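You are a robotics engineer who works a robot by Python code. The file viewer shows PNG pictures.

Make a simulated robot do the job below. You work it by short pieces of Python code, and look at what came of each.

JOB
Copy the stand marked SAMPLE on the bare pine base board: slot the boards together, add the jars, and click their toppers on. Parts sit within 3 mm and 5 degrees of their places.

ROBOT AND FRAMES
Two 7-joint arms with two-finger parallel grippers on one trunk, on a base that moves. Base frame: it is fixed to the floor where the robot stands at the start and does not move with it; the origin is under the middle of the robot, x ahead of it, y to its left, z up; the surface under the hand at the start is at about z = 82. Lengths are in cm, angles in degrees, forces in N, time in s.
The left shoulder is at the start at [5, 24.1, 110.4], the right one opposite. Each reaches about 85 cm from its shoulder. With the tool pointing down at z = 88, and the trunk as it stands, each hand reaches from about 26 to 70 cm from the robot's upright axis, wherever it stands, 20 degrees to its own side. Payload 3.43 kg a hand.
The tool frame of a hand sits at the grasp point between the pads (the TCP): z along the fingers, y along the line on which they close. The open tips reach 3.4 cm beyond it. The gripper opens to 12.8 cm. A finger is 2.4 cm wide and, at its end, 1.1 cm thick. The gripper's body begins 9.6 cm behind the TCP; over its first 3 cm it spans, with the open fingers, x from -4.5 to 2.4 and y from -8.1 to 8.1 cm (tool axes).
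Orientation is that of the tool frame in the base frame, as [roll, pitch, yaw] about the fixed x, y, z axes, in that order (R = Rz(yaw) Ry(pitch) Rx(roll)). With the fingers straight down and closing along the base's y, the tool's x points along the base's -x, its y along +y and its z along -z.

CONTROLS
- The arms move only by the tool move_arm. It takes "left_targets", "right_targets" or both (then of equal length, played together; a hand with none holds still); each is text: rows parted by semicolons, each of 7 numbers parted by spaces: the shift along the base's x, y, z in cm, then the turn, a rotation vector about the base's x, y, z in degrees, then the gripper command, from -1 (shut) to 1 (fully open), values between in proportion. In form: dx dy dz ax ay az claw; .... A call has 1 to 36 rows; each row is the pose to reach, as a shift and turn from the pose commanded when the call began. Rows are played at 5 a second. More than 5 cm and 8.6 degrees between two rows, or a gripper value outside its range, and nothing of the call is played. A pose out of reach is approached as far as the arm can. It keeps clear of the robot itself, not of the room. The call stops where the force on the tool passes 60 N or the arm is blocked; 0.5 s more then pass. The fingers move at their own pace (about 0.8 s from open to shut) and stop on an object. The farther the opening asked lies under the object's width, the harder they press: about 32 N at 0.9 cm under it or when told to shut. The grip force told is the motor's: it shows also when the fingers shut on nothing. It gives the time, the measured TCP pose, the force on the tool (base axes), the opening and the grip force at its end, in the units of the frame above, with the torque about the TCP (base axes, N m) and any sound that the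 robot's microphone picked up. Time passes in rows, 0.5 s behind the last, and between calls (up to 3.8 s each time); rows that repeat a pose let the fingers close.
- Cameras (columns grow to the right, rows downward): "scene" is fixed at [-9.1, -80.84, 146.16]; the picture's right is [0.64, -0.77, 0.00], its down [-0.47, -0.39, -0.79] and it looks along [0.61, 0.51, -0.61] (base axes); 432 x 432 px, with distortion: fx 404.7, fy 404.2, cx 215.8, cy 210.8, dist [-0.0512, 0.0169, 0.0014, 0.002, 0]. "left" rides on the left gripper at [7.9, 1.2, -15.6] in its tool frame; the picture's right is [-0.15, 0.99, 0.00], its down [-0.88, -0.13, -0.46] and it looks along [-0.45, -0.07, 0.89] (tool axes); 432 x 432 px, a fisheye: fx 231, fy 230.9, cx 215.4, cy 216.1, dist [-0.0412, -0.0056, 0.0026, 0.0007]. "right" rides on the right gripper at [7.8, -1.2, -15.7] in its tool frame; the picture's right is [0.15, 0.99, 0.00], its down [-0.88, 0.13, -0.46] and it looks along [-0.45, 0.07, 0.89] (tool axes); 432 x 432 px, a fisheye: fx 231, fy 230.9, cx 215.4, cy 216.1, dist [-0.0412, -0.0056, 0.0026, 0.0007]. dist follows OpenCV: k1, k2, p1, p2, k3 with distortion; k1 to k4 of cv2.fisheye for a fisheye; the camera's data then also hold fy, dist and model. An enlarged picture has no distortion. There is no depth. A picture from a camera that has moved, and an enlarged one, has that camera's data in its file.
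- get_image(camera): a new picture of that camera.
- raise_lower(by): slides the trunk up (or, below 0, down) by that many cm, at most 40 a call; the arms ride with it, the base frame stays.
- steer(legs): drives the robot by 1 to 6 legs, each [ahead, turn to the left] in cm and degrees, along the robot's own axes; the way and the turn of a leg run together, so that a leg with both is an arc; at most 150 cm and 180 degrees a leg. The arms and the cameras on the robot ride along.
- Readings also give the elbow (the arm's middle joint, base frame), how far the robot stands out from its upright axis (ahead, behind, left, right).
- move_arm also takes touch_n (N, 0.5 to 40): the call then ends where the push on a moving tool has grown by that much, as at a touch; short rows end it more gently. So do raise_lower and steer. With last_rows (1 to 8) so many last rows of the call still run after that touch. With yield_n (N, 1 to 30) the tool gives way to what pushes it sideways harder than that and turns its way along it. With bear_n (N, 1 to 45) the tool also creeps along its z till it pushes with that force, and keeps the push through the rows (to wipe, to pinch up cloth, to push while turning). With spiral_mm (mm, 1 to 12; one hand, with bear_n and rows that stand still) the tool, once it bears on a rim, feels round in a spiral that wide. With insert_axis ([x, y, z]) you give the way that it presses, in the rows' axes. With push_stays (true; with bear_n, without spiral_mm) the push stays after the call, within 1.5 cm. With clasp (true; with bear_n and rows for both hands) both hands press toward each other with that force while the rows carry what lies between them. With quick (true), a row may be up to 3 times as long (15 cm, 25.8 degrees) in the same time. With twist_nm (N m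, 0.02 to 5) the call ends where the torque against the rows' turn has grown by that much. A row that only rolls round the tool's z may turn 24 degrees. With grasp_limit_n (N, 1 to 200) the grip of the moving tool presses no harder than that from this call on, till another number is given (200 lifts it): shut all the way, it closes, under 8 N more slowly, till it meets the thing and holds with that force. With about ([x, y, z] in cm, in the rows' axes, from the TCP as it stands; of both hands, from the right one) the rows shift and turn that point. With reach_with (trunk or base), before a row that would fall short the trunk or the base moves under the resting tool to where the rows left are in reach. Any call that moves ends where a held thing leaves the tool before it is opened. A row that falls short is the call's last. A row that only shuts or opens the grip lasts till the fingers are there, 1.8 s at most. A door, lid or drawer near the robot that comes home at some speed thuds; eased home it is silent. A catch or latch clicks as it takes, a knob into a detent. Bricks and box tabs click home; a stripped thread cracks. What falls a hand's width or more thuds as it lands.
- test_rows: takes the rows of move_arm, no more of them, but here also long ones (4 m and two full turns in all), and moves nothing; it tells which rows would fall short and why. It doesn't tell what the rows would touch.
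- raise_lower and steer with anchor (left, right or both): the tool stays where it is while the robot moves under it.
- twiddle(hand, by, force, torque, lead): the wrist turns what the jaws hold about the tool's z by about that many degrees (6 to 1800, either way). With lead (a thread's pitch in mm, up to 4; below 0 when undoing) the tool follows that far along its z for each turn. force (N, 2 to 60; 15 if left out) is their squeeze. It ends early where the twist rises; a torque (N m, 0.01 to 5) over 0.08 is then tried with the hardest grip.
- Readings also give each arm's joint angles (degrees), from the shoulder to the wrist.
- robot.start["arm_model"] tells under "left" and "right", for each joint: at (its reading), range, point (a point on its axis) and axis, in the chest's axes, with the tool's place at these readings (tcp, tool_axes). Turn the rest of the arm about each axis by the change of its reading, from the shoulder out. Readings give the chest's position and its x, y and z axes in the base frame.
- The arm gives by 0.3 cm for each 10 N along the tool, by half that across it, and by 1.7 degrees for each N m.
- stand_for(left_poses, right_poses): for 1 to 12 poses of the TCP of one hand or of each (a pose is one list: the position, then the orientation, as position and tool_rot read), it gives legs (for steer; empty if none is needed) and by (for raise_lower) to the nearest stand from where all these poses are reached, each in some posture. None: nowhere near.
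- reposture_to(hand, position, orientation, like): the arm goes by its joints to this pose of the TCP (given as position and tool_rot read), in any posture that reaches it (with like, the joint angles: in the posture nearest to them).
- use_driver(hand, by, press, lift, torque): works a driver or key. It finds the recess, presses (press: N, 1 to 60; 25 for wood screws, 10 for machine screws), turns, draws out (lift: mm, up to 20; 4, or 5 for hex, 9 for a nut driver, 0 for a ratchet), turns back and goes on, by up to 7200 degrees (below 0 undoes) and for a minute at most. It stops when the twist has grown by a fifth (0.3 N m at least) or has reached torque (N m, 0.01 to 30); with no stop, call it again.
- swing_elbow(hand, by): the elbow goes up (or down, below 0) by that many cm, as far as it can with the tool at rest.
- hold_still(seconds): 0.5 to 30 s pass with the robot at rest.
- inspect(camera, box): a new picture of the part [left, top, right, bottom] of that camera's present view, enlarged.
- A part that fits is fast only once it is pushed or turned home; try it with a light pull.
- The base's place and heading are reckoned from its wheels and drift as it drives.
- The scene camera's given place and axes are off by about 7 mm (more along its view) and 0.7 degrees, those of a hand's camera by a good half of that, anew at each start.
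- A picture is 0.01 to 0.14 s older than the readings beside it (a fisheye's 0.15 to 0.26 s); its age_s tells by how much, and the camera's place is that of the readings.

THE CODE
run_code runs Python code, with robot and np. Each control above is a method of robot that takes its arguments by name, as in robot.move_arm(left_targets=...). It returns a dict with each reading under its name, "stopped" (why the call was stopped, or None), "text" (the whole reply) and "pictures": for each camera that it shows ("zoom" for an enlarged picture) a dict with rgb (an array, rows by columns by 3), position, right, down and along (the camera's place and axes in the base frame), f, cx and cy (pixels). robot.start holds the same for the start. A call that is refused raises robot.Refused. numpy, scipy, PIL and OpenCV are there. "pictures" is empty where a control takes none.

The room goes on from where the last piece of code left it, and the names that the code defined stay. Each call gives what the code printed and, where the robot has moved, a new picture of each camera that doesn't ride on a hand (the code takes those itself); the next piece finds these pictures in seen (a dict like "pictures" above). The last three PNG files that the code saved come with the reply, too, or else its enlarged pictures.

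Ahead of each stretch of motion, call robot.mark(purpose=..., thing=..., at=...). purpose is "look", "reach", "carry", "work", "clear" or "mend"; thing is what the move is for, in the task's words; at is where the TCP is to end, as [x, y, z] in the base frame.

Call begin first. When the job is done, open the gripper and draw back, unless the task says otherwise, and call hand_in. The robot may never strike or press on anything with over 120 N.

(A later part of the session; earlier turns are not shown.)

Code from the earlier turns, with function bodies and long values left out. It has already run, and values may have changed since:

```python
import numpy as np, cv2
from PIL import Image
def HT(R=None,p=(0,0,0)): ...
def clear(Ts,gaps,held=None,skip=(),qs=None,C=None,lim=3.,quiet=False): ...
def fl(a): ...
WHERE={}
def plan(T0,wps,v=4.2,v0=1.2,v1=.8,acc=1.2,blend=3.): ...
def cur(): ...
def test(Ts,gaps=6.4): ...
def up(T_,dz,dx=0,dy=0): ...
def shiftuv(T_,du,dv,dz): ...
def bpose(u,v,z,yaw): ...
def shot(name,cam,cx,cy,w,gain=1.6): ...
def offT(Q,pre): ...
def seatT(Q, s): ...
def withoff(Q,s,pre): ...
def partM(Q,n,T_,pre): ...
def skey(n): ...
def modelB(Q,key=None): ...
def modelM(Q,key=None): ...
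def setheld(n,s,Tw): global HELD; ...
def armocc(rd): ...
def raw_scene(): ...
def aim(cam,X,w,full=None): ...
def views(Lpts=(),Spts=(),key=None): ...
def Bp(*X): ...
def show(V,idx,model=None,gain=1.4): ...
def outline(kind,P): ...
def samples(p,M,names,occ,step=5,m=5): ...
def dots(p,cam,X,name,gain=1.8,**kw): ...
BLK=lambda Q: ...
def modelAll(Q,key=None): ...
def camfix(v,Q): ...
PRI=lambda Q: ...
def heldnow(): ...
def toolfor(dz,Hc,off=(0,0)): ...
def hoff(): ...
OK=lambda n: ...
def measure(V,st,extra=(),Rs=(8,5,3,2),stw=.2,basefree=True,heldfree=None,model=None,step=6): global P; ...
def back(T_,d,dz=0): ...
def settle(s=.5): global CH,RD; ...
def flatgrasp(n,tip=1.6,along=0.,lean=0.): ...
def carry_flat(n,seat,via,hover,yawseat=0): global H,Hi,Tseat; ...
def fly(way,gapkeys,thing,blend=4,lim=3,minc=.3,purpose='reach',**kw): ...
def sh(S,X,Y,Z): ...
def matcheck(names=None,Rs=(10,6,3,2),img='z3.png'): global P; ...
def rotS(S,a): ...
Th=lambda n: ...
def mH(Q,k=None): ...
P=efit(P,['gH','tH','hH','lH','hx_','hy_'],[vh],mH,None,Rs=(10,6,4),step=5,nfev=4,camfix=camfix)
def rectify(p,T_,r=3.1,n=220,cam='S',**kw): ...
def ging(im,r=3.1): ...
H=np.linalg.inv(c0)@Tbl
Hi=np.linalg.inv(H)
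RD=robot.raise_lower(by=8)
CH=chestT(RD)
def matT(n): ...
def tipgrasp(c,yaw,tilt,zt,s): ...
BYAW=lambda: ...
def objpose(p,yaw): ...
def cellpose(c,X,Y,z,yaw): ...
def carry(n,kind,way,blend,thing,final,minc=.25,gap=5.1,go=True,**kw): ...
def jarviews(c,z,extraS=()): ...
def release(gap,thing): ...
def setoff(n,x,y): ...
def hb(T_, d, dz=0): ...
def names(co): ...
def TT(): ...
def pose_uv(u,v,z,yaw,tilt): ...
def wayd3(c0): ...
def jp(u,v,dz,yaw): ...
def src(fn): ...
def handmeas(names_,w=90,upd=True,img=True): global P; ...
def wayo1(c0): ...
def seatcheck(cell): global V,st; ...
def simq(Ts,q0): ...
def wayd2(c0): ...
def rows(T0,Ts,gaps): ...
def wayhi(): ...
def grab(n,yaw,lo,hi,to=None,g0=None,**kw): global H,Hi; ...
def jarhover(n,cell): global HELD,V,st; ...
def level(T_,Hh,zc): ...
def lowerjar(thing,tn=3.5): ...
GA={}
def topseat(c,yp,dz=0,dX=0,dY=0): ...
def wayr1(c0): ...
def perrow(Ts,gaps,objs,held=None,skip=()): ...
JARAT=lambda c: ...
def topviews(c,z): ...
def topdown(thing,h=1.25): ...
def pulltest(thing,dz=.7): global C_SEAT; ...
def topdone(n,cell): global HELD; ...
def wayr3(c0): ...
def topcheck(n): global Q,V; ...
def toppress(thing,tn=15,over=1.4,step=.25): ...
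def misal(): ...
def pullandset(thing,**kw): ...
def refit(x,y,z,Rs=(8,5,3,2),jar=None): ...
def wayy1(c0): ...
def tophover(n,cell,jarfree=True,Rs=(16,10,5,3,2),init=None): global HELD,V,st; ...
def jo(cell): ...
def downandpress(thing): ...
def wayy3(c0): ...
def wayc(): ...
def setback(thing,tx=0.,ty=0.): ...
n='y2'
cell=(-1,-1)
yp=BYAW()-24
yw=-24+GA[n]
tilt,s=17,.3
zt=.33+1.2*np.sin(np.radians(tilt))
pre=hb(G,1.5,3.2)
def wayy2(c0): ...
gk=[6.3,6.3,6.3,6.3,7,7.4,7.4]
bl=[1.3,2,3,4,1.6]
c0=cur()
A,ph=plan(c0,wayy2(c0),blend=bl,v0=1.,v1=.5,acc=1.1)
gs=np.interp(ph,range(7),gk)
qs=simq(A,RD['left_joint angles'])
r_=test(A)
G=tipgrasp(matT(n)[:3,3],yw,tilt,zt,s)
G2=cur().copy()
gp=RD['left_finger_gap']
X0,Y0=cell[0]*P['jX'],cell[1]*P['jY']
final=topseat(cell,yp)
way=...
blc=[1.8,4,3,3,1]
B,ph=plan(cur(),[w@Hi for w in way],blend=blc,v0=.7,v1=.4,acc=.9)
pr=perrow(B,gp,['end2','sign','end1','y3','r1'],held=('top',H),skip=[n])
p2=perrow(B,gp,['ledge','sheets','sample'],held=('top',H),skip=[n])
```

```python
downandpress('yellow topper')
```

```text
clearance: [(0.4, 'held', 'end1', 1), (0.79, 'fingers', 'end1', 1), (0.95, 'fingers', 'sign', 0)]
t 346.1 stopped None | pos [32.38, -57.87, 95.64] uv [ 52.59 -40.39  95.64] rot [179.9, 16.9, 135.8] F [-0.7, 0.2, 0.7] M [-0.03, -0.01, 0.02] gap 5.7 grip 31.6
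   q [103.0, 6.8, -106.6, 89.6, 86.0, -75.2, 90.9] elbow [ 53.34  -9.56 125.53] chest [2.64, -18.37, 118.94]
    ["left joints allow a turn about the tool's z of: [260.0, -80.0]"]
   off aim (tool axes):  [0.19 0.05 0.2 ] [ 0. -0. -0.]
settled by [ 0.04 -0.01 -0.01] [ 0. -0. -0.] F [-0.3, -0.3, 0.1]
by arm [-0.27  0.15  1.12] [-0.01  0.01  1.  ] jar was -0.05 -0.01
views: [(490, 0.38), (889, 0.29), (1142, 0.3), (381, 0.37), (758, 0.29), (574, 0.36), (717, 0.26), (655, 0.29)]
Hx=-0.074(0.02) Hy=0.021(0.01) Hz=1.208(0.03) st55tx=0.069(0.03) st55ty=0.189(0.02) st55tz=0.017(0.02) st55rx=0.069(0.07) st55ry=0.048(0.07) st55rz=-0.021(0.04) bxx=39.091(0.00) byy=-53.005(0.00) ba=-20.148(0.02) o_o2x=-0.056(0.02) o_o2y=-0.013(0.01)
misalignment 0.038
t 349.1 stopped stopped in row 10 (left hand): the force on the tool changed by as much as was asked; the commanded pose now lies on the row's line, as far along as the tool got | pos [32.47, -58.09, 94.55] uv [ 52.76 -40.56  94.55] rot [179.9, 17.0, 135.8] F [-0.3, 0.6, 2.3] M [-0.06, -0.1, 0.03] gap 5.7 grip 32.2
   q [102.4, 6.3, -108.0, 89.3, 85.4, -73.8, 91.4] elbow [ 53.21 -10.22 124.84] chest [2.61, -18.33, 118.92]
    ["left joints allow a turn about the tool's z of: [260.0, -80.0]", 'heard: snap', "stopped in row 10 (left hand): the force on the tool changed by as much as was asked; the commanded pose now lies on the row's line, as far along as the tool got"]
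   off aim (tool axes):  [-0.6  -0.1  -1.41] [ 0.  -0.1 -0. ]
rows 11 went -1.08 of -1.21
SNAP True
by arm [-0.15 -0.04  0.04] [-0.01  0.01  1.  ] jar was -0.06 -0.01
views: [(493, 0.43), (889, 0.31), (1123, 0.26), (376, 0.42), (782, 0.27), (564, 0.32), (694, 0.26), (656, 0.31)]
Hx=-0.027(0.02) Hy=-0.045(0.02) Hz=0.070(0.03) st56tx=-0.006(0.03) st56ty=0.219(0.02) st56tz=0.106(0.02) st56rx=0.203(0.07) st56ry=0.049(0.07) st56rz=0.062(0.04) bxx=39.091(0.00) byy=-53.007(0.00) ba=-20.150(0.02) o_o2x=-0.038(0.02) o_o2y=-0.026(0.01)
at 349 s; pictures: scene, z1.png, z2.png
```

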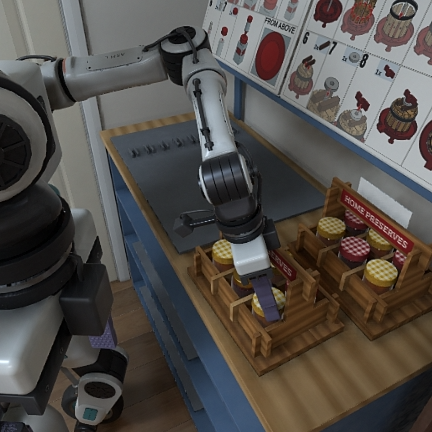

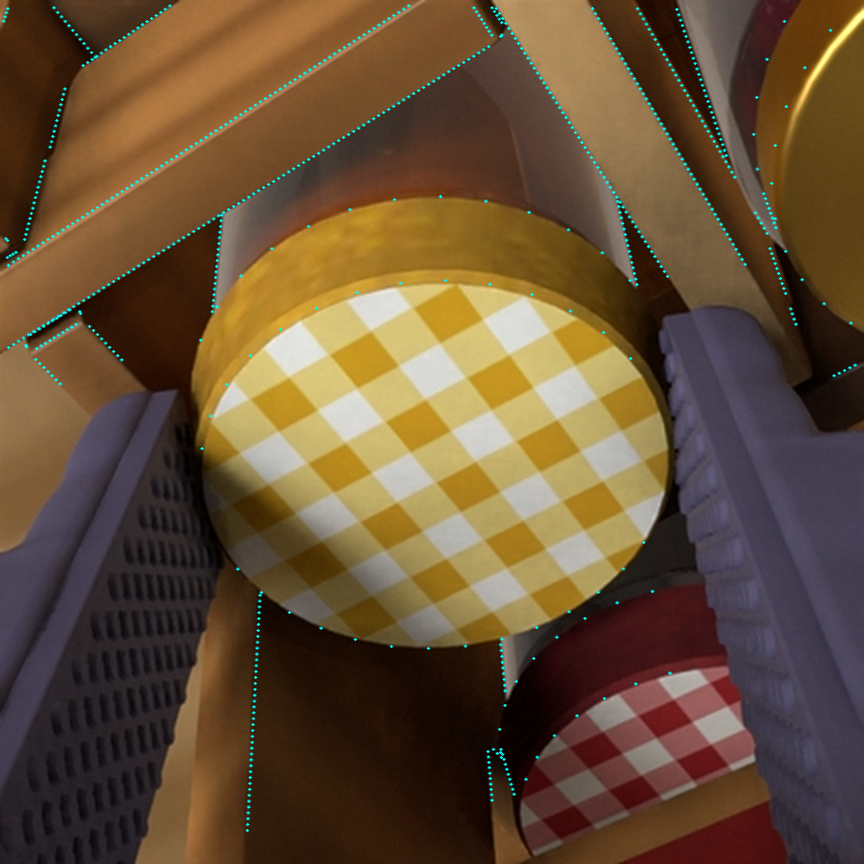

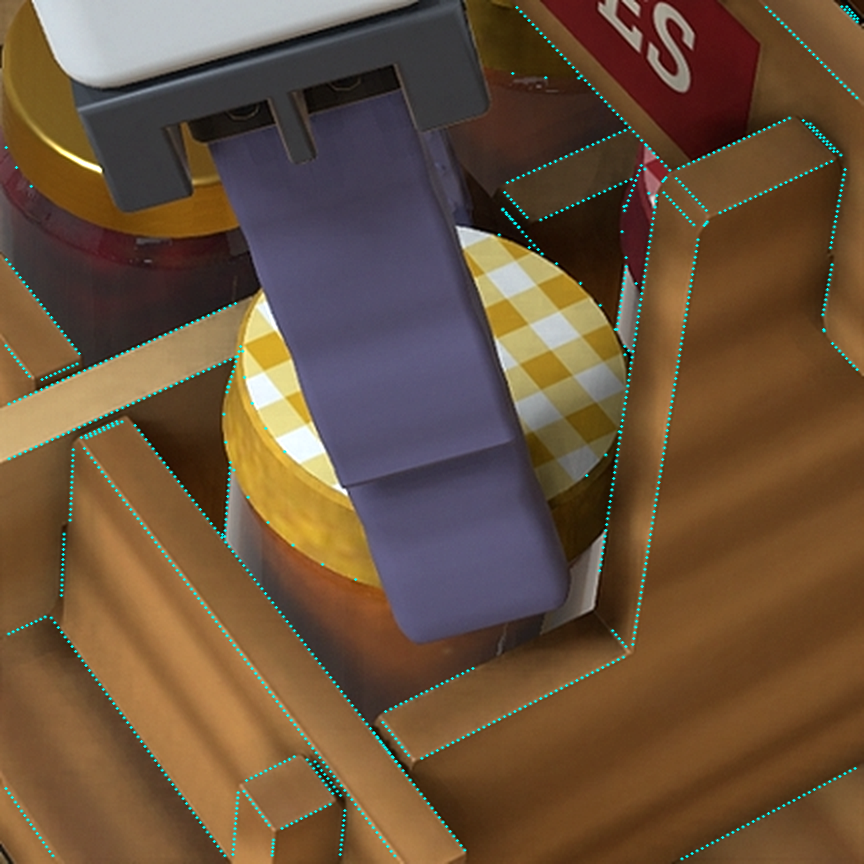

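```python
fast=pullandset('yellow topper'); print('FAST',fast)
tophover(n,cell,Rs=(14,9,5,3,2),init=(*jo(cell),0))
if fast:
    n2='r2'; yw2=GA[n2]; G=tipgrasp(matT(n2)[:3,3],yw2,0,.4,0)
    def wayr2(c0): return [back(c0,2.6,.6),pose_uv(49.6,-35,98.3,-20,10),pose_uv(48.3,-19,98.3,-22,2),pose_uv(58,-4,96.5,-30,0),up(G,4.5),G]
    gk=[6.3,6.3,6.3,6.3,7,7.4,7.4]; bl=[1.3,3,3,4,2.2]
    c0=cur(); A,ph=plan(c0,wayr2(c0),blend=bl,v0=1.,v1=.5,acc=1.1); gs=np.interp(ph,range(7),gk); print(len(A))
    WHERE[n]=cell
    qs=simq(A,RD['left_joint angles']); print(clear(A,gs,lim=4,qs=list(qs[:,:7]),C=CH,quiet=True)); r_=test(A); print(qs[:,3].max())
    pr=perrow(A,gs,['end2','sign','end1','y3','y2','d3']); p2=perrow(A,gs,['ledge','sheets','sample'])
```

```text
t 350.2 stopped None | pos [32.46, -58.05, 95.0] uv [ 52.74 -40.52  95.  ] rot [179.8, 16.6, 135.9] F [-0.4, -0.5, -2.7] M [-0.01, 0.02, -0.01] gap 5.7 grip 32.2
   q [102.7, 6.5, -107.5, 89.2, 86.1, -74.3, 90.8] elbow [ 53.1   -9.53 124.95] chest [2.65, -18.38, 118.94]
    ["left joints allow a turn about the tool's z of: [260.0, -80.0]"]
   off aim (tool axes):  [0.11 0.02 0.23] [-0.13  0.4  -0.09]
{'left_mean force': [0.0, 0.18, -2.36], 'right_mean force': [0.0, 0.07, 0.28]} rose 0.45
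t 351.3 stopped None | pos [32.53, -57.99, 94.49] uv [ 52.78 -40.44  94.49] rot [179.8, 16.9, 135.9] F [0.4, 0.3, 1.2] M [-0.04, -0.1, 0.05] gap 5.7 grip 31.5
   q [102.3, 6.4, -107.9, 89.5, 85.2, -73.9, 91.4] elbow [ 53.26 -10.08 124.74] chest [2.63, -18.36, 118.95]
    ["left joints allow a turn about the tool's z of: [260.0, -80.0]"]
   off aim (tool axes):  [-0.06  0.09 -0.16] [-0.  -0.3 -0. ]
shifted 0.0 0.0 dz vs seat -0.06
FAST True
by arm [-0.13  0.09 -0.02] [-0.01  0.    1.  ] jar was -0.04 -0.03
views: [(486, 0.4), (885, 0.31), (1122, 0.26), (368, 0.41), (789, 0.27), (568, 0.31), (693, 0.27), (656, 0.31)]
Hx=-0.008(0.02) Hy=0.003(0.02) Hz=0.070(0.03) st57tx=0.019(0.03) st57ty=0.213(0.02) st57tz=0.101(0.02) st57rx=0.187(0.07) st57ry=0.022(0.07) st57rz=-0.058(0.04) bxx=39.091(0.00) byy=-53.007(0.00) ba=-20.151(0.02) o_o2x=-0.015(0.02) o_o2y=0.020(0.02)
20
[(0.38, 'fingers', 'mat', 19), (0.47, 'fingers', 'y2', 0), (0.72, 'fingers', 'r2', 18), (0.8, 'fingers', 'd3', 0), (1.1, 'fingers', 'o2', 0), (1.14, 'fingers', 'end1', 0), (1.2, 'fingers', 'sign', 0), (1.39, 'fingers', 'table', 19), (1.96, 'fingers', 'end2', 5), (2.58, 'fingers', 'div2', 0), (2.59, 'fingers', 'rail1', 0), (2.7, 'fingers', 'y3', 3), (2.93, 'fingers', 'r3', 0), (3.21, 'fingers', 'y1', 0), (3.22, 'fingers', 'o1', 3), (3.33, 'fingers', 'spine', 0), (3.5, 'fingers', 'd1', 0), (3.78, 'fingers', 'o3', 0)]
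every row is in reach
126.98280859921974
['end2', 'sign', 'end1', 'y3', 'y2', 'd3'] [0.47, 1.47, 2.85, 2.7, 2.16, 1.96, 3.36, 4.0, 4.48, 6.1, 8.94, 9, 9, 9, 9, 9, 9, 9, 9, 9]
['ledge', 'sheets', 'sample'] [9, 9, 9, 9, 9, 9, 9, 9, 9, 9, 9, 9, 9, 9, 8.9, 6.59, 4.49, 4.52, 4.35, 4.2]
at 351 s; pictures: scene, z1.png, z2.png
```

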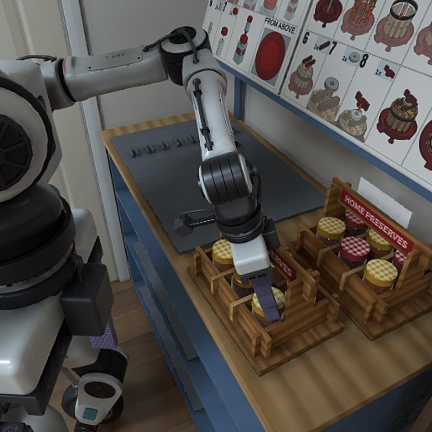

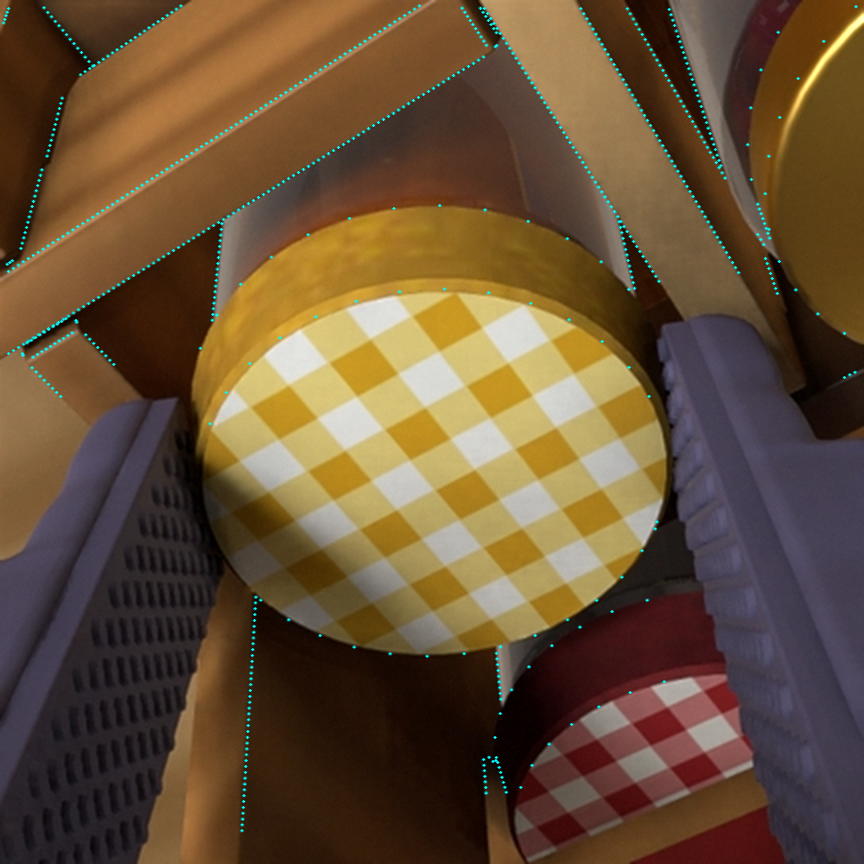

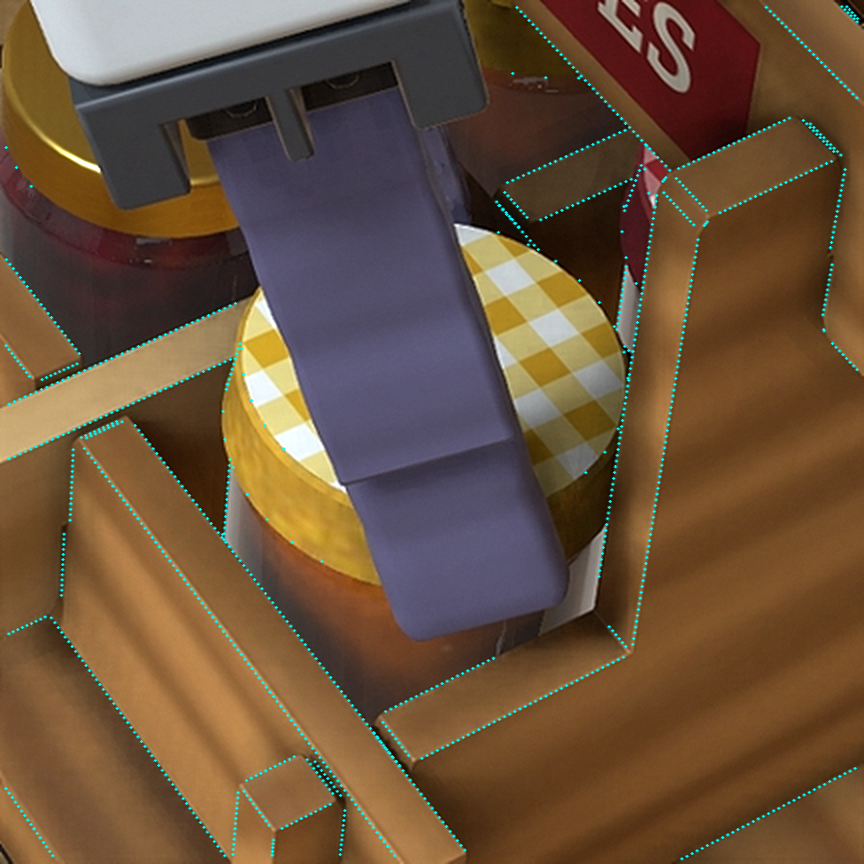

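```python
topdone(n,cell)
n='r2'; cell=(-1,0); yp=BYAW(); yw=GA[n]
release(6.3,'yellow topper')
fly(wayr2(cur()),gk,'red topper',blend=bl,lim=1.,minc=.05); settle()
a=topcheck(n)
```

```text
t 352.0 stopped None | pos [32.52, -57.97, 94.42] uv [ 52.76 -40.43  94.42] rot [179.7, 16.7, 135.9] F [-0.4, 0.4, -0.3] M [0.04, 0.03, -0.02] gap 6.29 grip 0.1
   q [102.1, 6.3, -107.9, 89.2, 85.4, -73.9, 91.2] elbow [ 53.03 -10.03 124.87] chest [2.63, -18.37, 118.94]
    ["left joints allow a turn about the tool's z of: [260.0, -80.0]"]
   off aim (tool axes):  [0.04 0.01 0.06] [-0.1  0.2  0. ]
20 rows
clearance: [(0.38, 'fingers', 'mat', 19), (0.41, 'fingers', 'y2', 0), (0.72, 'fingers', 'r2', 18), (0.73, 'fingers', 'd3', 0)]
every row is in reach
t 356.4 stopped None | pos [70.51, -14.78, 86.67] uv [70.62 14.25 86.67] rot [-179.7, -0.1, 122.1] F [0.3, -0.3, -0.1] M [-0.02, 0.0, 0.01] gap 7.37 grip 0.0
   q [98.7, 82.5, -115.9, 85.6, 92.8, -73.0, -4.2] elbow [ 45.2   27.21 118.81] chest [2.64, -18.37, 118.99]
    ["left joints allow a turn about the tool's z of: [160.0, -170.0]"]
   off aim (tool axes):  [-0.04 -0.09  0.08] [ 0.3   0.1  -0.35]
settled by [ 0.   -0.01  0.05] [ 0. -0.  0.] F [-0.3, -0.4, 0.1]
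off [-0.05 -0.1   0.03]
views: [(63, 0.14)]
r2x=70.640(0.01) r2y=-14.692(0.02)
r2 uv [70.7  14.38] moved [0.07 0.03]
topper in hand [0.01 0.18 3.77 1.  ]
gingham -35.0 -35.0
at 357 s; pictures: scene, z1.png
```

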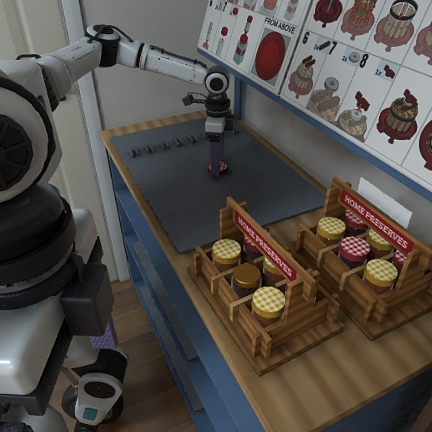

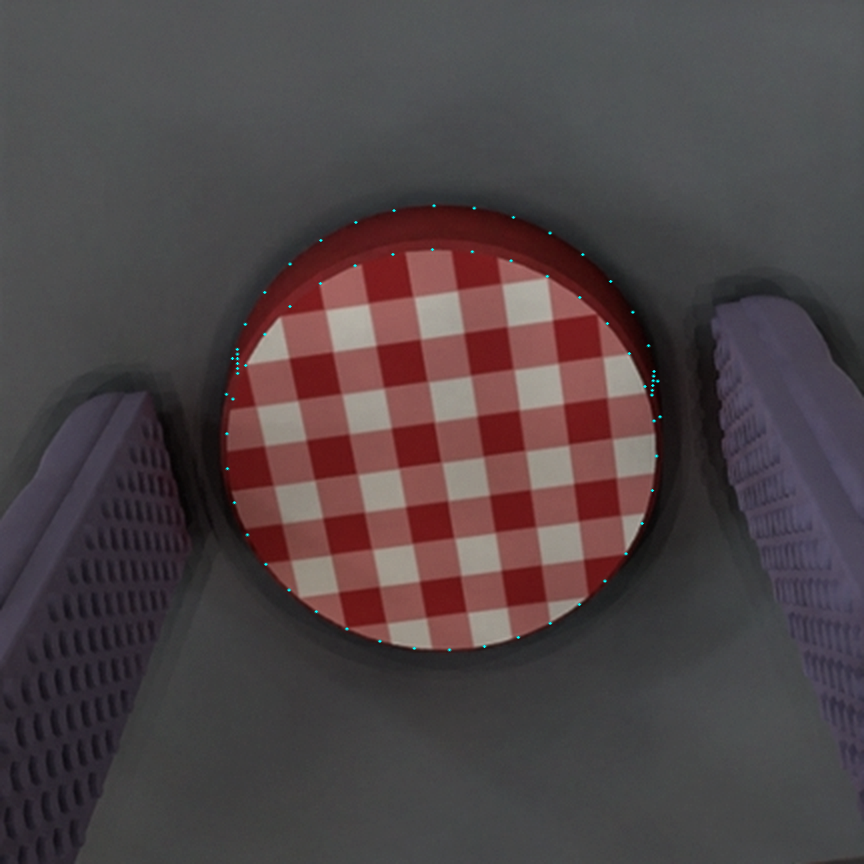

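```python
robot.mark(purpose='reach',thing='red topper',at=fl(cur()[:3,3]))
O=grab(n,yw,5.4,6.0,to=cur()@HT(None,(0,.15,0)),g0=6.6); gp=RD['left_finger_gap']
X0,Y0=cell[0]*P['jX'],cell[1]*P['jY']; final=topseat(cell,yp)
way=[jp(70,13.6,4,yw),jp(58,-5,10.5,-15),cellpose(cell,-8.2,16,10.3,yp-4),cellpose(cell,-8.1,8.5,10.3,yp),cellpose(cell,X0-1.7,Y0+1.2,10.2,yp),cellpose(cell,X0-.55,Y0,10.0,yp)]; blc=[2,4,3,3,1]
B,ph=plan(cur(),[w@Hi for w in way],blend=blc,v0=.7,v1=.4,acc=.9); pr=perrow(B,gp,['end2','sign','end1','y3','y2'],held=('top',H),skip=[n]); p2=perrow(B,gp,['ledge','sheets','sample'],held=('top',H),skip=[n])
assert p2.min()>2 and pr[:-2].min()>1.2
carry(n,'top',way,blc,'red topper',final,gap=gp)
tophover(n,cell)
```

```text
t 358.1 stopped None | pos [70.67, -14.72, 86.69] uv [70.74 14.37 86.69] rot [-179.7, 0.0, 121.7] F [-1.2, 0.1, 1.0] M [0.01, -0.01, 0.02] gap 5.73 grip 31.7
   q [98.6, 82.6, -115.7, 85.4, 92.9, -73.1, -4.9] elbow [ 44.96  27.37 119.07] chest [2.64, -18.37, 118.98]
    ["left joints allow a turn about the tool's z of: [160.0, -170.0]"]
   off aim (tool axes):  [-0.03  0.02  0.03] [-0.  -0.1  0.4]
part in hand [0.04 0.   3.74] centred by -0.005165773511199094
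['end2', 'sign', 'end1', 'y3', 'y2'] [9, 9, 9, 9, 9, 9, 9, 9, 7.93, 5.1, 3.74, 3.35, 2.0, 1.93, 1.89, 1.85, 1.56, 0.99]
['ledge', 'sheets', 'sample'] [4.37, 4.9, 5.34, 7.41, 9, 9, 9, 9, 9, 9, 9, 9, 9, 9, 9, 9, 9, 9]
18 rows
clearance: [(0.99, 'held', 'sign', 16), (1.85, 'held', 'y3', 14), (1.97, 'fingers', 'y3', 16), (2.01, 'fingers', 'y2', 16), (2.1, 'held', 'd3', 16), (2.14, 'held', 'y2', 16), (2.27, 'held', 'end2', 11), (2.31, 'held', 'o1', 14), (2.4, 'fingers', 'sign', 16), (2.42, 'fingers', 'd3', 16)]
at the seat clearance: [(0.01, 'fingers', 'y2', 0), (0.01, 'fingers', 'y3', 0), (0.44, 'fingers', 'o1', 0), (0.44, 'fingers', 'o2', 0), (0.66, 'fingers', 'd3', 0), (1.19, 'fingers', 'div1', 0), (1.23, 'fingers', 'div2', 0)]
every row is in reach
t 362.1 stopped None | pos [35.18, -51.51, 97.53] uv [ 52.65 -33.44  97.53] rot [-179.9, -0.2, 159.6] F [0.3, 0.3, 0.5] M [0.0, 0.0, 0.01] gap 5.73 grip 32.4
   q [102.8, 18.5, -102.4, 91.0, 102.4, -81.6, 101.2] elbow [ 54.94  -4.04 124.92] chest [2.69, -18.41, 118.71]
    ["left joints allow a turn about the tool's z of: [270.0, -70.0]"]
   off aim (tool axes):  [ 0.02  0.04 -0.11] [-0.2  0.2  0.2]
settled by [-0.02  0.03 -0.01] [-0.   0.   0.1] F [0.0, -0.2, -0.3]
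by arm [-0.61  0.08  3.15] [ 0. -0.  1.] jar was 0.03 -0.06
views: [(581, 0.46), (823, 0.48), (776, 0.41), (742, 0.51), (640, 0.32), (747, 0.33), (763, 0.27), (655, 0.26)]
Hx=-0.554(0.01) Hy=0.091(0.02) Hz=3.202(0.03) st58tx=-0.024(0.04) st58ty=0.096(0.03) st58tz=0.150(0.02) st58rx=-0.271(0.06) st58ry=0.075(0.08) st58rz=-0.117(0.04) bxx=39.093(0.00) byy=-53.004(0.00) ba=-20.144(0.02) o_d3x=0.064(0.02) o_d3y=-0.018(0.02)
at 363 s; pictures: scene, z1.png, z2.png
```

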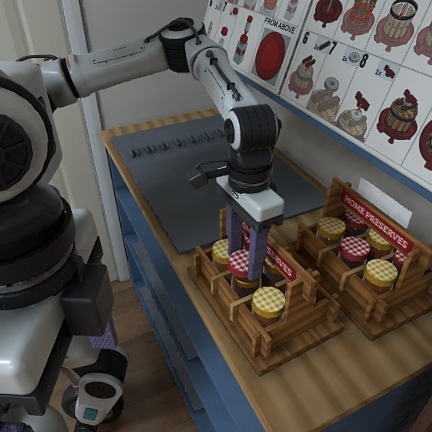

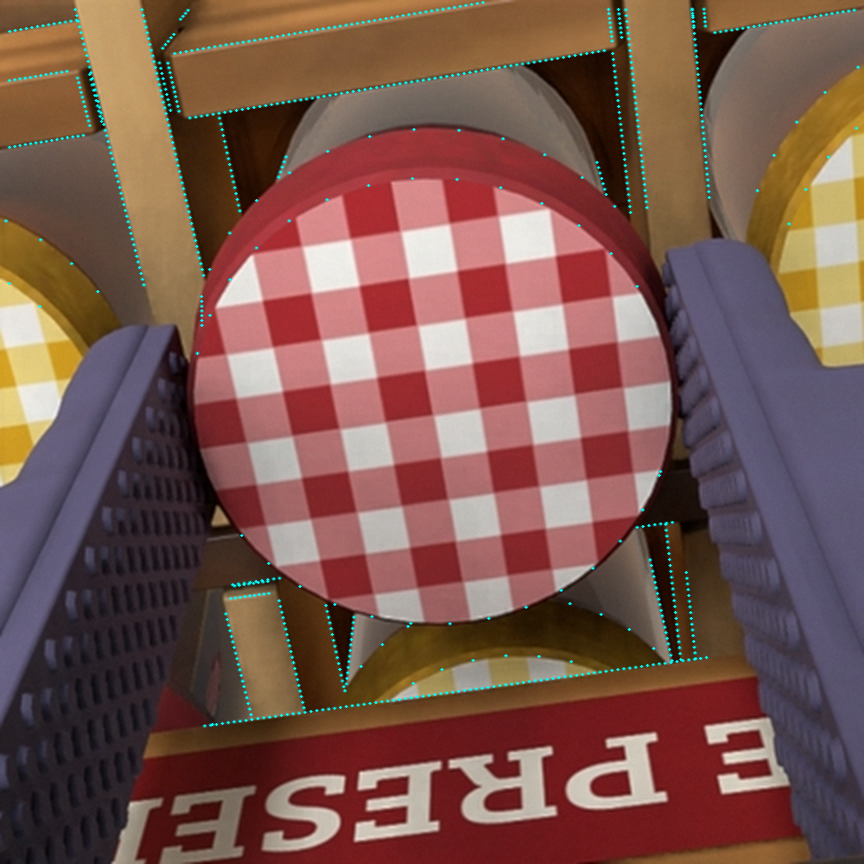

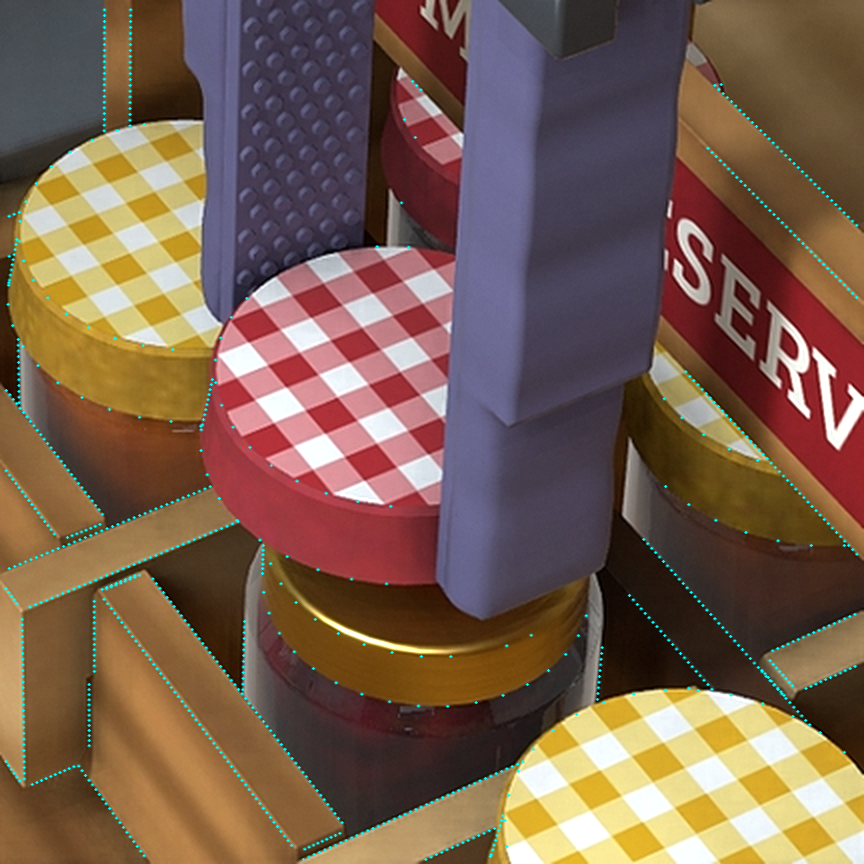

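```python
downandpress('red topper')
```

```text
clearance: [(0.36, 'fingers', 'y2', 2), (0.42, 'fingers', 'y3', 2), (0.98, 'fingers', 'o2', 2)]
t 363.6 stopped None | pos [35.87, -51.88, 95.59] uv [ 53.43 -33.51  95.59] rot [-179.9, -0.2, 159.5] F [-0.1, 0.0, -0.4] M [0.0, 0.01, 0.0] gap 5.73 grip 32.6
   q [100.8, 18.4, -103.4, 89.9, 100.5, -80.1, 100.4] elbow [ 55.4   -3.76 123.9 ] chest [2.68, -18.41, 118.71]
    ["left joints allow a turn about the tool's z of: [270.0, -70.0]"]
   off aim (tool axes):  [-0.19 -0.02  0.03] [0. 0. 0.]
settled by [ 0.    0.   -0.01] [0. 0. 0.] F [0.4, 0.7, -1.0]
by arm [ 0.19 -0.06  1.21] [ 0. -0.  1.] jar was 0.06 -0.02
views: [(684, 0.45), (839, 0.48), (754, 0.44), (749, 0.55), (669, 0.36), (695, 0.35), (754, 0.29), (653, 0.28)]
Hx=0.083(0.02) Hy=-0.056(0.02) Hz=1.280(0.03) st59tx=-0.084(0.04) st59ty=0.046(0.02) st59tz=0.149(0.02) st59rx=-0.231(0.06) st59ry=0.103(0.08) st59rz=-0.015(0.04) bxx=39.090(0.00) byy=-53.009(0.00) ba=-20.142(0.02) o_d3x=0.048(0.02) o_d3y=-0.036(0.02)
misalignment 0.041
t 366.6 stopped stopped in row 10 (left hand): the force on the tool changed by as much as was asked; the commanded pose now lies on the row's line, as far along as the tool got | pos [35.65, -51.7, 94.37] uv [ 53.16 -33.43  94.37] rot [-179.8, 0.0, 159.5] F [-0.6, 0.8, 3.0] M [0.0, 0.0, 0.01] gap 5.73 grip 32.1
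   q [99.3, 18.3, -103.7, 90.1, 99.0, -79.2, 100.8] elbow [ 55.32  -3.84 123.28] chest [2.66, -18.37, 118.69]
    ["left joints allow a turn about the tool's z of: [270.0, -70.0]", 'heard: snap', "stopped in row 10 (left hand): the force on the tool changed by as much as was asked; the commanded pose now lies on the row's line, as far along as the tool got"]
   off aim (tool axes):  [ 0.25  0.08 -1.39] [ 0.1 -0.2  0. ]
rows 11 went -1.21 of -1.28
SNAP True
by arm [-0.07  0.03 -0.  ] [-0. -0.  1.] jar was 0.05 -0.04
views: [(615, 0.34), (818, 0.4), (737, 0.45), (752, 0.59), (706, 0.34), (676, 0.36), (756, 0.29), (654, 0.3)]
Hx=0.047(0.01) Hy=-0.043(0.01) Hz=0.046(0.03) st60tx=0.087(0.04) st60ty=0.125(0.02) st60tz=0.132(0.01) st60rx=0.039(0.06) st60ry=0.136(0.08) st60rz=-0.056(0.04) bxx=39.090(0.00) byy=-53.009(0.00) ba=-20.143(0.02) o_d3x=0.045(0.02) o_d3y=-0.026(0.02)
at 367 s; pictures: scene, z1.png, z2.png
```

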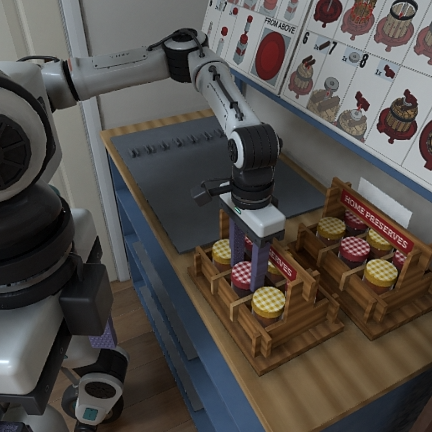

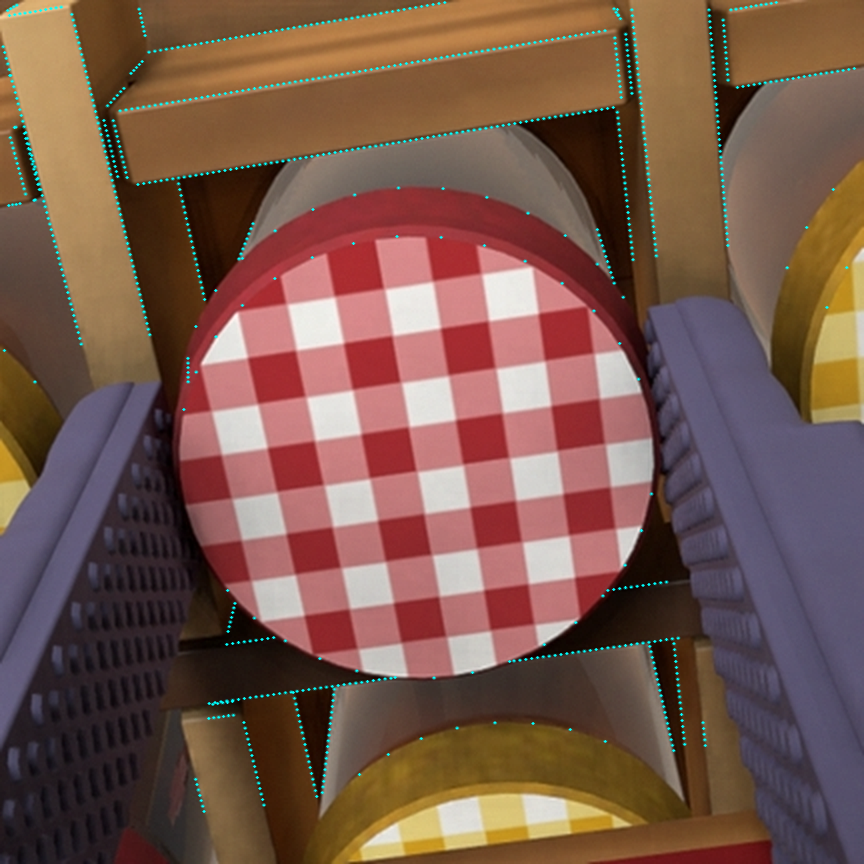

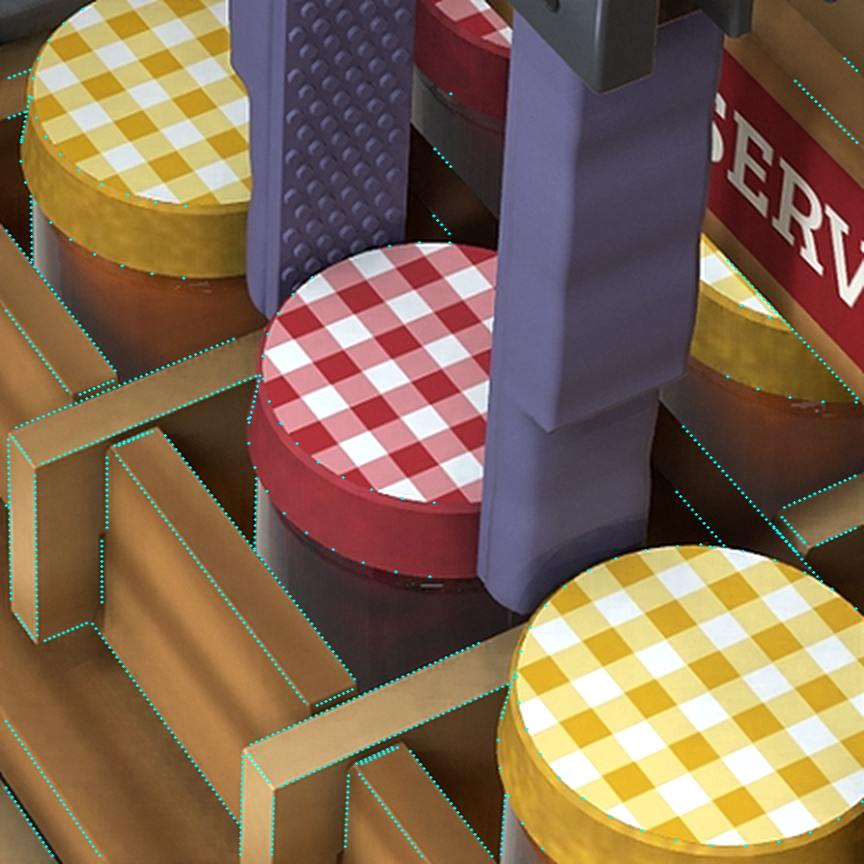

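```python
fast=pullandset('red topper'); print('FAST',fast)
tophover(n,cell,Rs=(14,9,5,3,2),init=(*jo(cell),0))
if fast:
    WHERE[n]=cell
    def wayend(c0): return [sh(c0,0,0,3.2),sh(c0,-5,3,7),pose_uv(47,-14,106,3,0),pose_uv(54,-2,107,3,0)]
    gk=[6.2,6.2,6.2,10,12.8]; bl=[1.5,4,5]
    c0=cur(); A,ph=plan(c0,wayend(c0),blend=bl,v0=1.,v1=.5,acc=1.1); gs=np.interp(ph,range(5),gk); print(len(A))
    qs=simq(A,RD['left_joint angles']); print(clear(A,gs,lim=4,qs=list(qs[:,:7]),C=CH,quiet=True)); r_=test(A); print(qs[:,3].max(),qs[:,0].max())
    pr=perrow(A,gs,['end2','sign','end1','y3','y2','r2'])
```

```text
t 367.7 stopped None | pos [35.76, -51.82, 94.97] uv [ 53.31 -33.5   94.97] rot [-179.9, -0.2, 159.6] F [-1.6, 0.5, -2.7] M [-0.01, 0.03, 0.01] gap 5.73 grip 31.8
   q [99.8, 18.5, -103.3, 90.2, 99.6, -79.8, 100.7] elbow [ 55.55  -3.51 123.51] chest [2.7, -18.42, 118.7]
    ["left joints allow a turn about the tool's z of: [270.0, -70.0]"]
   off aim (tool axes):  [-0.15 -0.07  0.1 ] [-0.1  0.2 -0.1]
{'left_mean force': [-0.08, 0.11, -2.69], 'right_mean force': [0.36, -0.25, 0.18]} rose 0.6
t 368.7 stopped None | pos [35.76, -51.73, 94.44] uv [ 53.27 -33.42  94.44] rot [-179.9, -0.2, 159.6] F [-0.4, -0.7, -1.4] M [0.01, 0.01, -0.03] gap 5.73 grip 32.2
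   q [99.2, 18.4, -103.5, 90.0, 99.0, -79.4, 100.7] elbow [ 55.39  -3.79 123.11] chest [2.69, -18.41, 118.71]
    ["left joints allow a turn about the tool's z of: [270.0, -70.0]"]
   off aim (tool axes):  [ 0.03  0.08 -0.15] [-0. -0.  0.]
shifted 0.0 0.0 dz vs seat 0.07
FAST True
by arm [0.04 0.05 0.07] [ 0. -0.  1.] jar was 0.05 -0.03
views: [(656, 0.36), (815, 0.48), (748, 0.44), (740, 0.58), (712, 0.32), (682, 0.35), (754, 0.27), (654, 0.28)]
Hx=0.048(0.02) Hy=-0.062(0.02) Hz=0.062(0.03) st61tx=-0.035(0.04) st61ty=0.069(0.02) st61tz=0.121(0.01) st61rx=-0.038(0.06) st61ry=0.064(0.08) st61rz=0.033(0.04) bxx=39.091(0.00) byy=-53.009(0.00) ba=-20.141(0.02) o_d3x=0.045(0.02) o_d3y=-0.042(0.02)
13
[(0.44, 'fingers', 'y3', 0), (0.45, 'fingers', 'r2', 0), (0.48, 'fingers', 'y2', 0), (1.02, 'fingers', 'o1', 0), (1.03, 'fingers', 'd3', 0), (1.09, 'fingers', 'o2', 0), (1.77, 'fingers', 'sign', 0), (2.73, 'fingers', 'div1', 0), (2.75, 'fingers', 'div2', 0), (3.34, 'fingers', 'spine', 0), (3.45, 'fingers', 'rail1', 0), (3.77, 'fingers', 'r1', 0), (3.8, 'fingers', 'y1', 0), (3.85, 'fingers', 'r3', 0)]
every row is in reach
129.9794560638844 122.26237001817843
['end2', 'sign', 'end1', 'y3', 'y2', 'r2'] [0.44, 2.38, 4.45, 4.52, 4.56, 5.53, 5.37, 5.77, 6.84, 7.84, 9, 9, 9]
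at 369 s; pictures: scene, z1.png, z2.png
```

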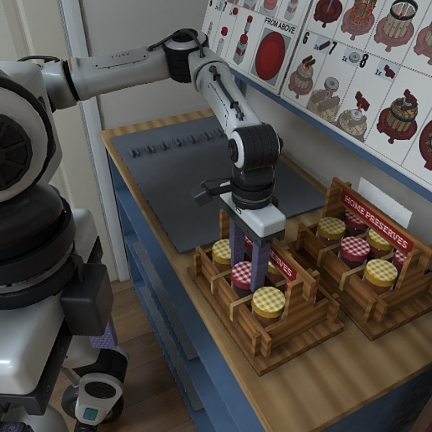

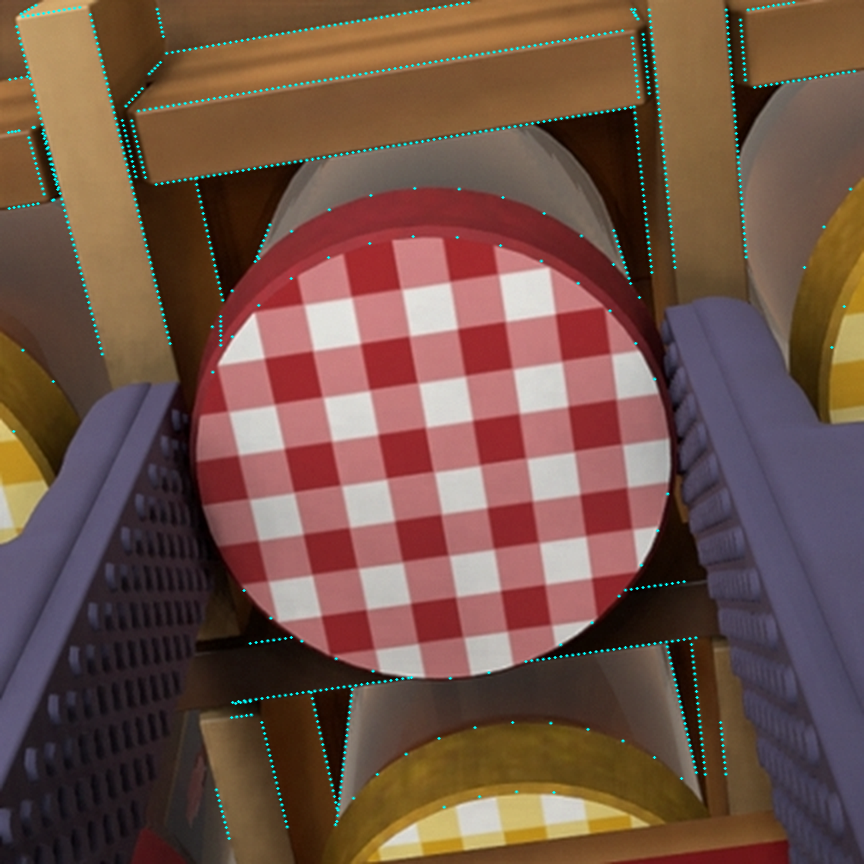

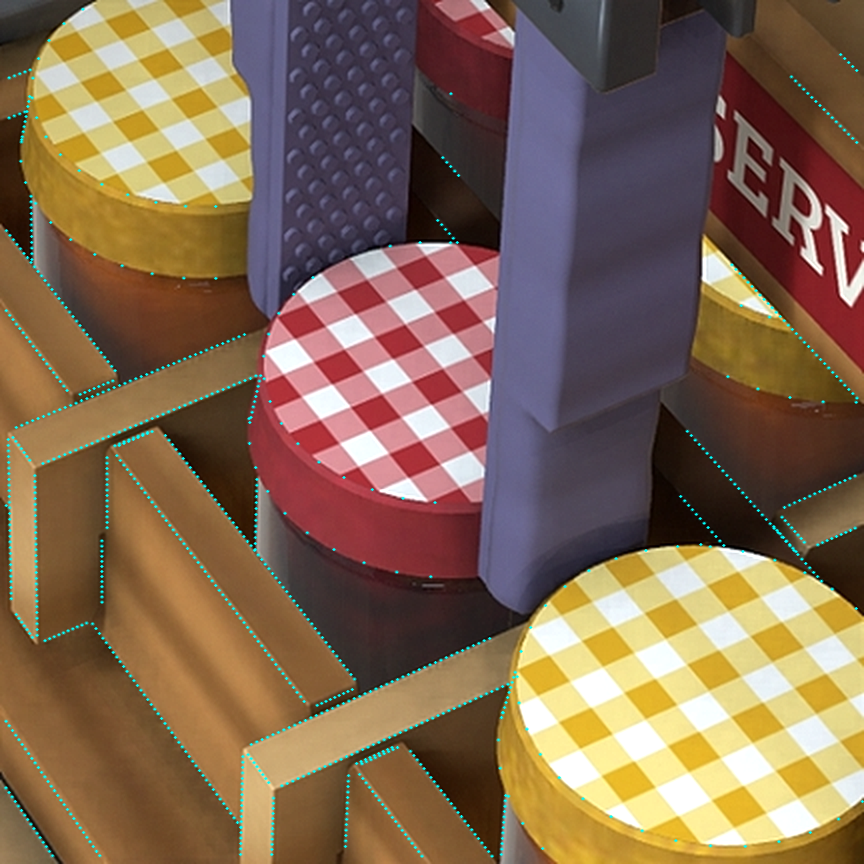

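```python
topdone(n,cell)
release(6.2,'red topper')
def wayend(c0): return [sh(c0,0,0,3.2),sh(c0,-5,3,7),pose_uv(47.5,-17,105.5,3,0),pose_uv(51,-5,108,3,0)]
fly(wayend(cur()),gk,'stand',blend=bl,lim=3.,minc=.05,purpose='clear'); settle(1.0)
shot('z1.png','scene',310,265,230,1.5); shot('z2.png','scene',262,285,170,1.5)
f=robot.get_image(camera='left')['pictures']['left']; Image.fromarray(f['rgb']).resize((864,864),Image.LANCZOS).save('z3.png')
```

```text
t 369.5 stopped None | pos [35.77, -51.76, 94.45] uv [ 53.3  -33.44  94.45] rot [-179.9, -0.2, 159.7] F [-0.1, 0.1, 0.0] M [0.02, -0.03, 0.0] gap 6.23 grip 0.1
   q [99.2, 18.3, -103.5, 89.9, 99.0, -79.4, 100.7] elbow [ 55.35  -4.1  123.2 ] chest [2.69, -18.41, 118.71]
    ["left joints allow a turn about the tool's z of: [270.0, -70.0]"]
   off aim (tool axes):  [-0.02 -0.02 -0.01] [ 0.  -0.  -0.1]
12 rows
clearance: [(0.44, 'fingers', 'y3', 0), (0.45, 'fingers', 'r2', 0), (0.47, 'fingers', 'y2', 0), (1.04, 'fingers', 'o1', 0), (1.05, 'fingers', 'd3', 0), (1.08, 'fingers', 'o2', 0), (1.76, 'fingers', 'sign', 0), (2.74, 'fingers', 'div1', 0), (2.75, 'fingers', 'div2', 0)]
every row is in reach
t 372.3 stopped None | pos [44.81, -24.73, 107.77] uv [ 50.93  -5.04 107.77] rot [-179.9, 0.3, 159.9] F [0.6, 0.4, 0.4] M [0.0, -0.02, 0.01] gap 12.51 grip 0.1
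   q [120.1, 72.6, -94.4, 129.9, 112.4, -102.6, 90.7] elbow [ 47.83  24.02 124.31] chest [2.69, -18.42, 118.66]
    ["left joints allow a turn about the tool's z of: [260.0, -80.0]"]
   off aim (tool axes):  [ 0.07 -0.03  0.23] [ 0.1  -0.3  -0.15]
settled by [-0.03 -0.04 -0.02] [-0.1 -0.2 -0.1] F [-0.2, 0.4, -0.2]
at 373 s; pictures: scene, z1.png, z2.png, z3.png
```

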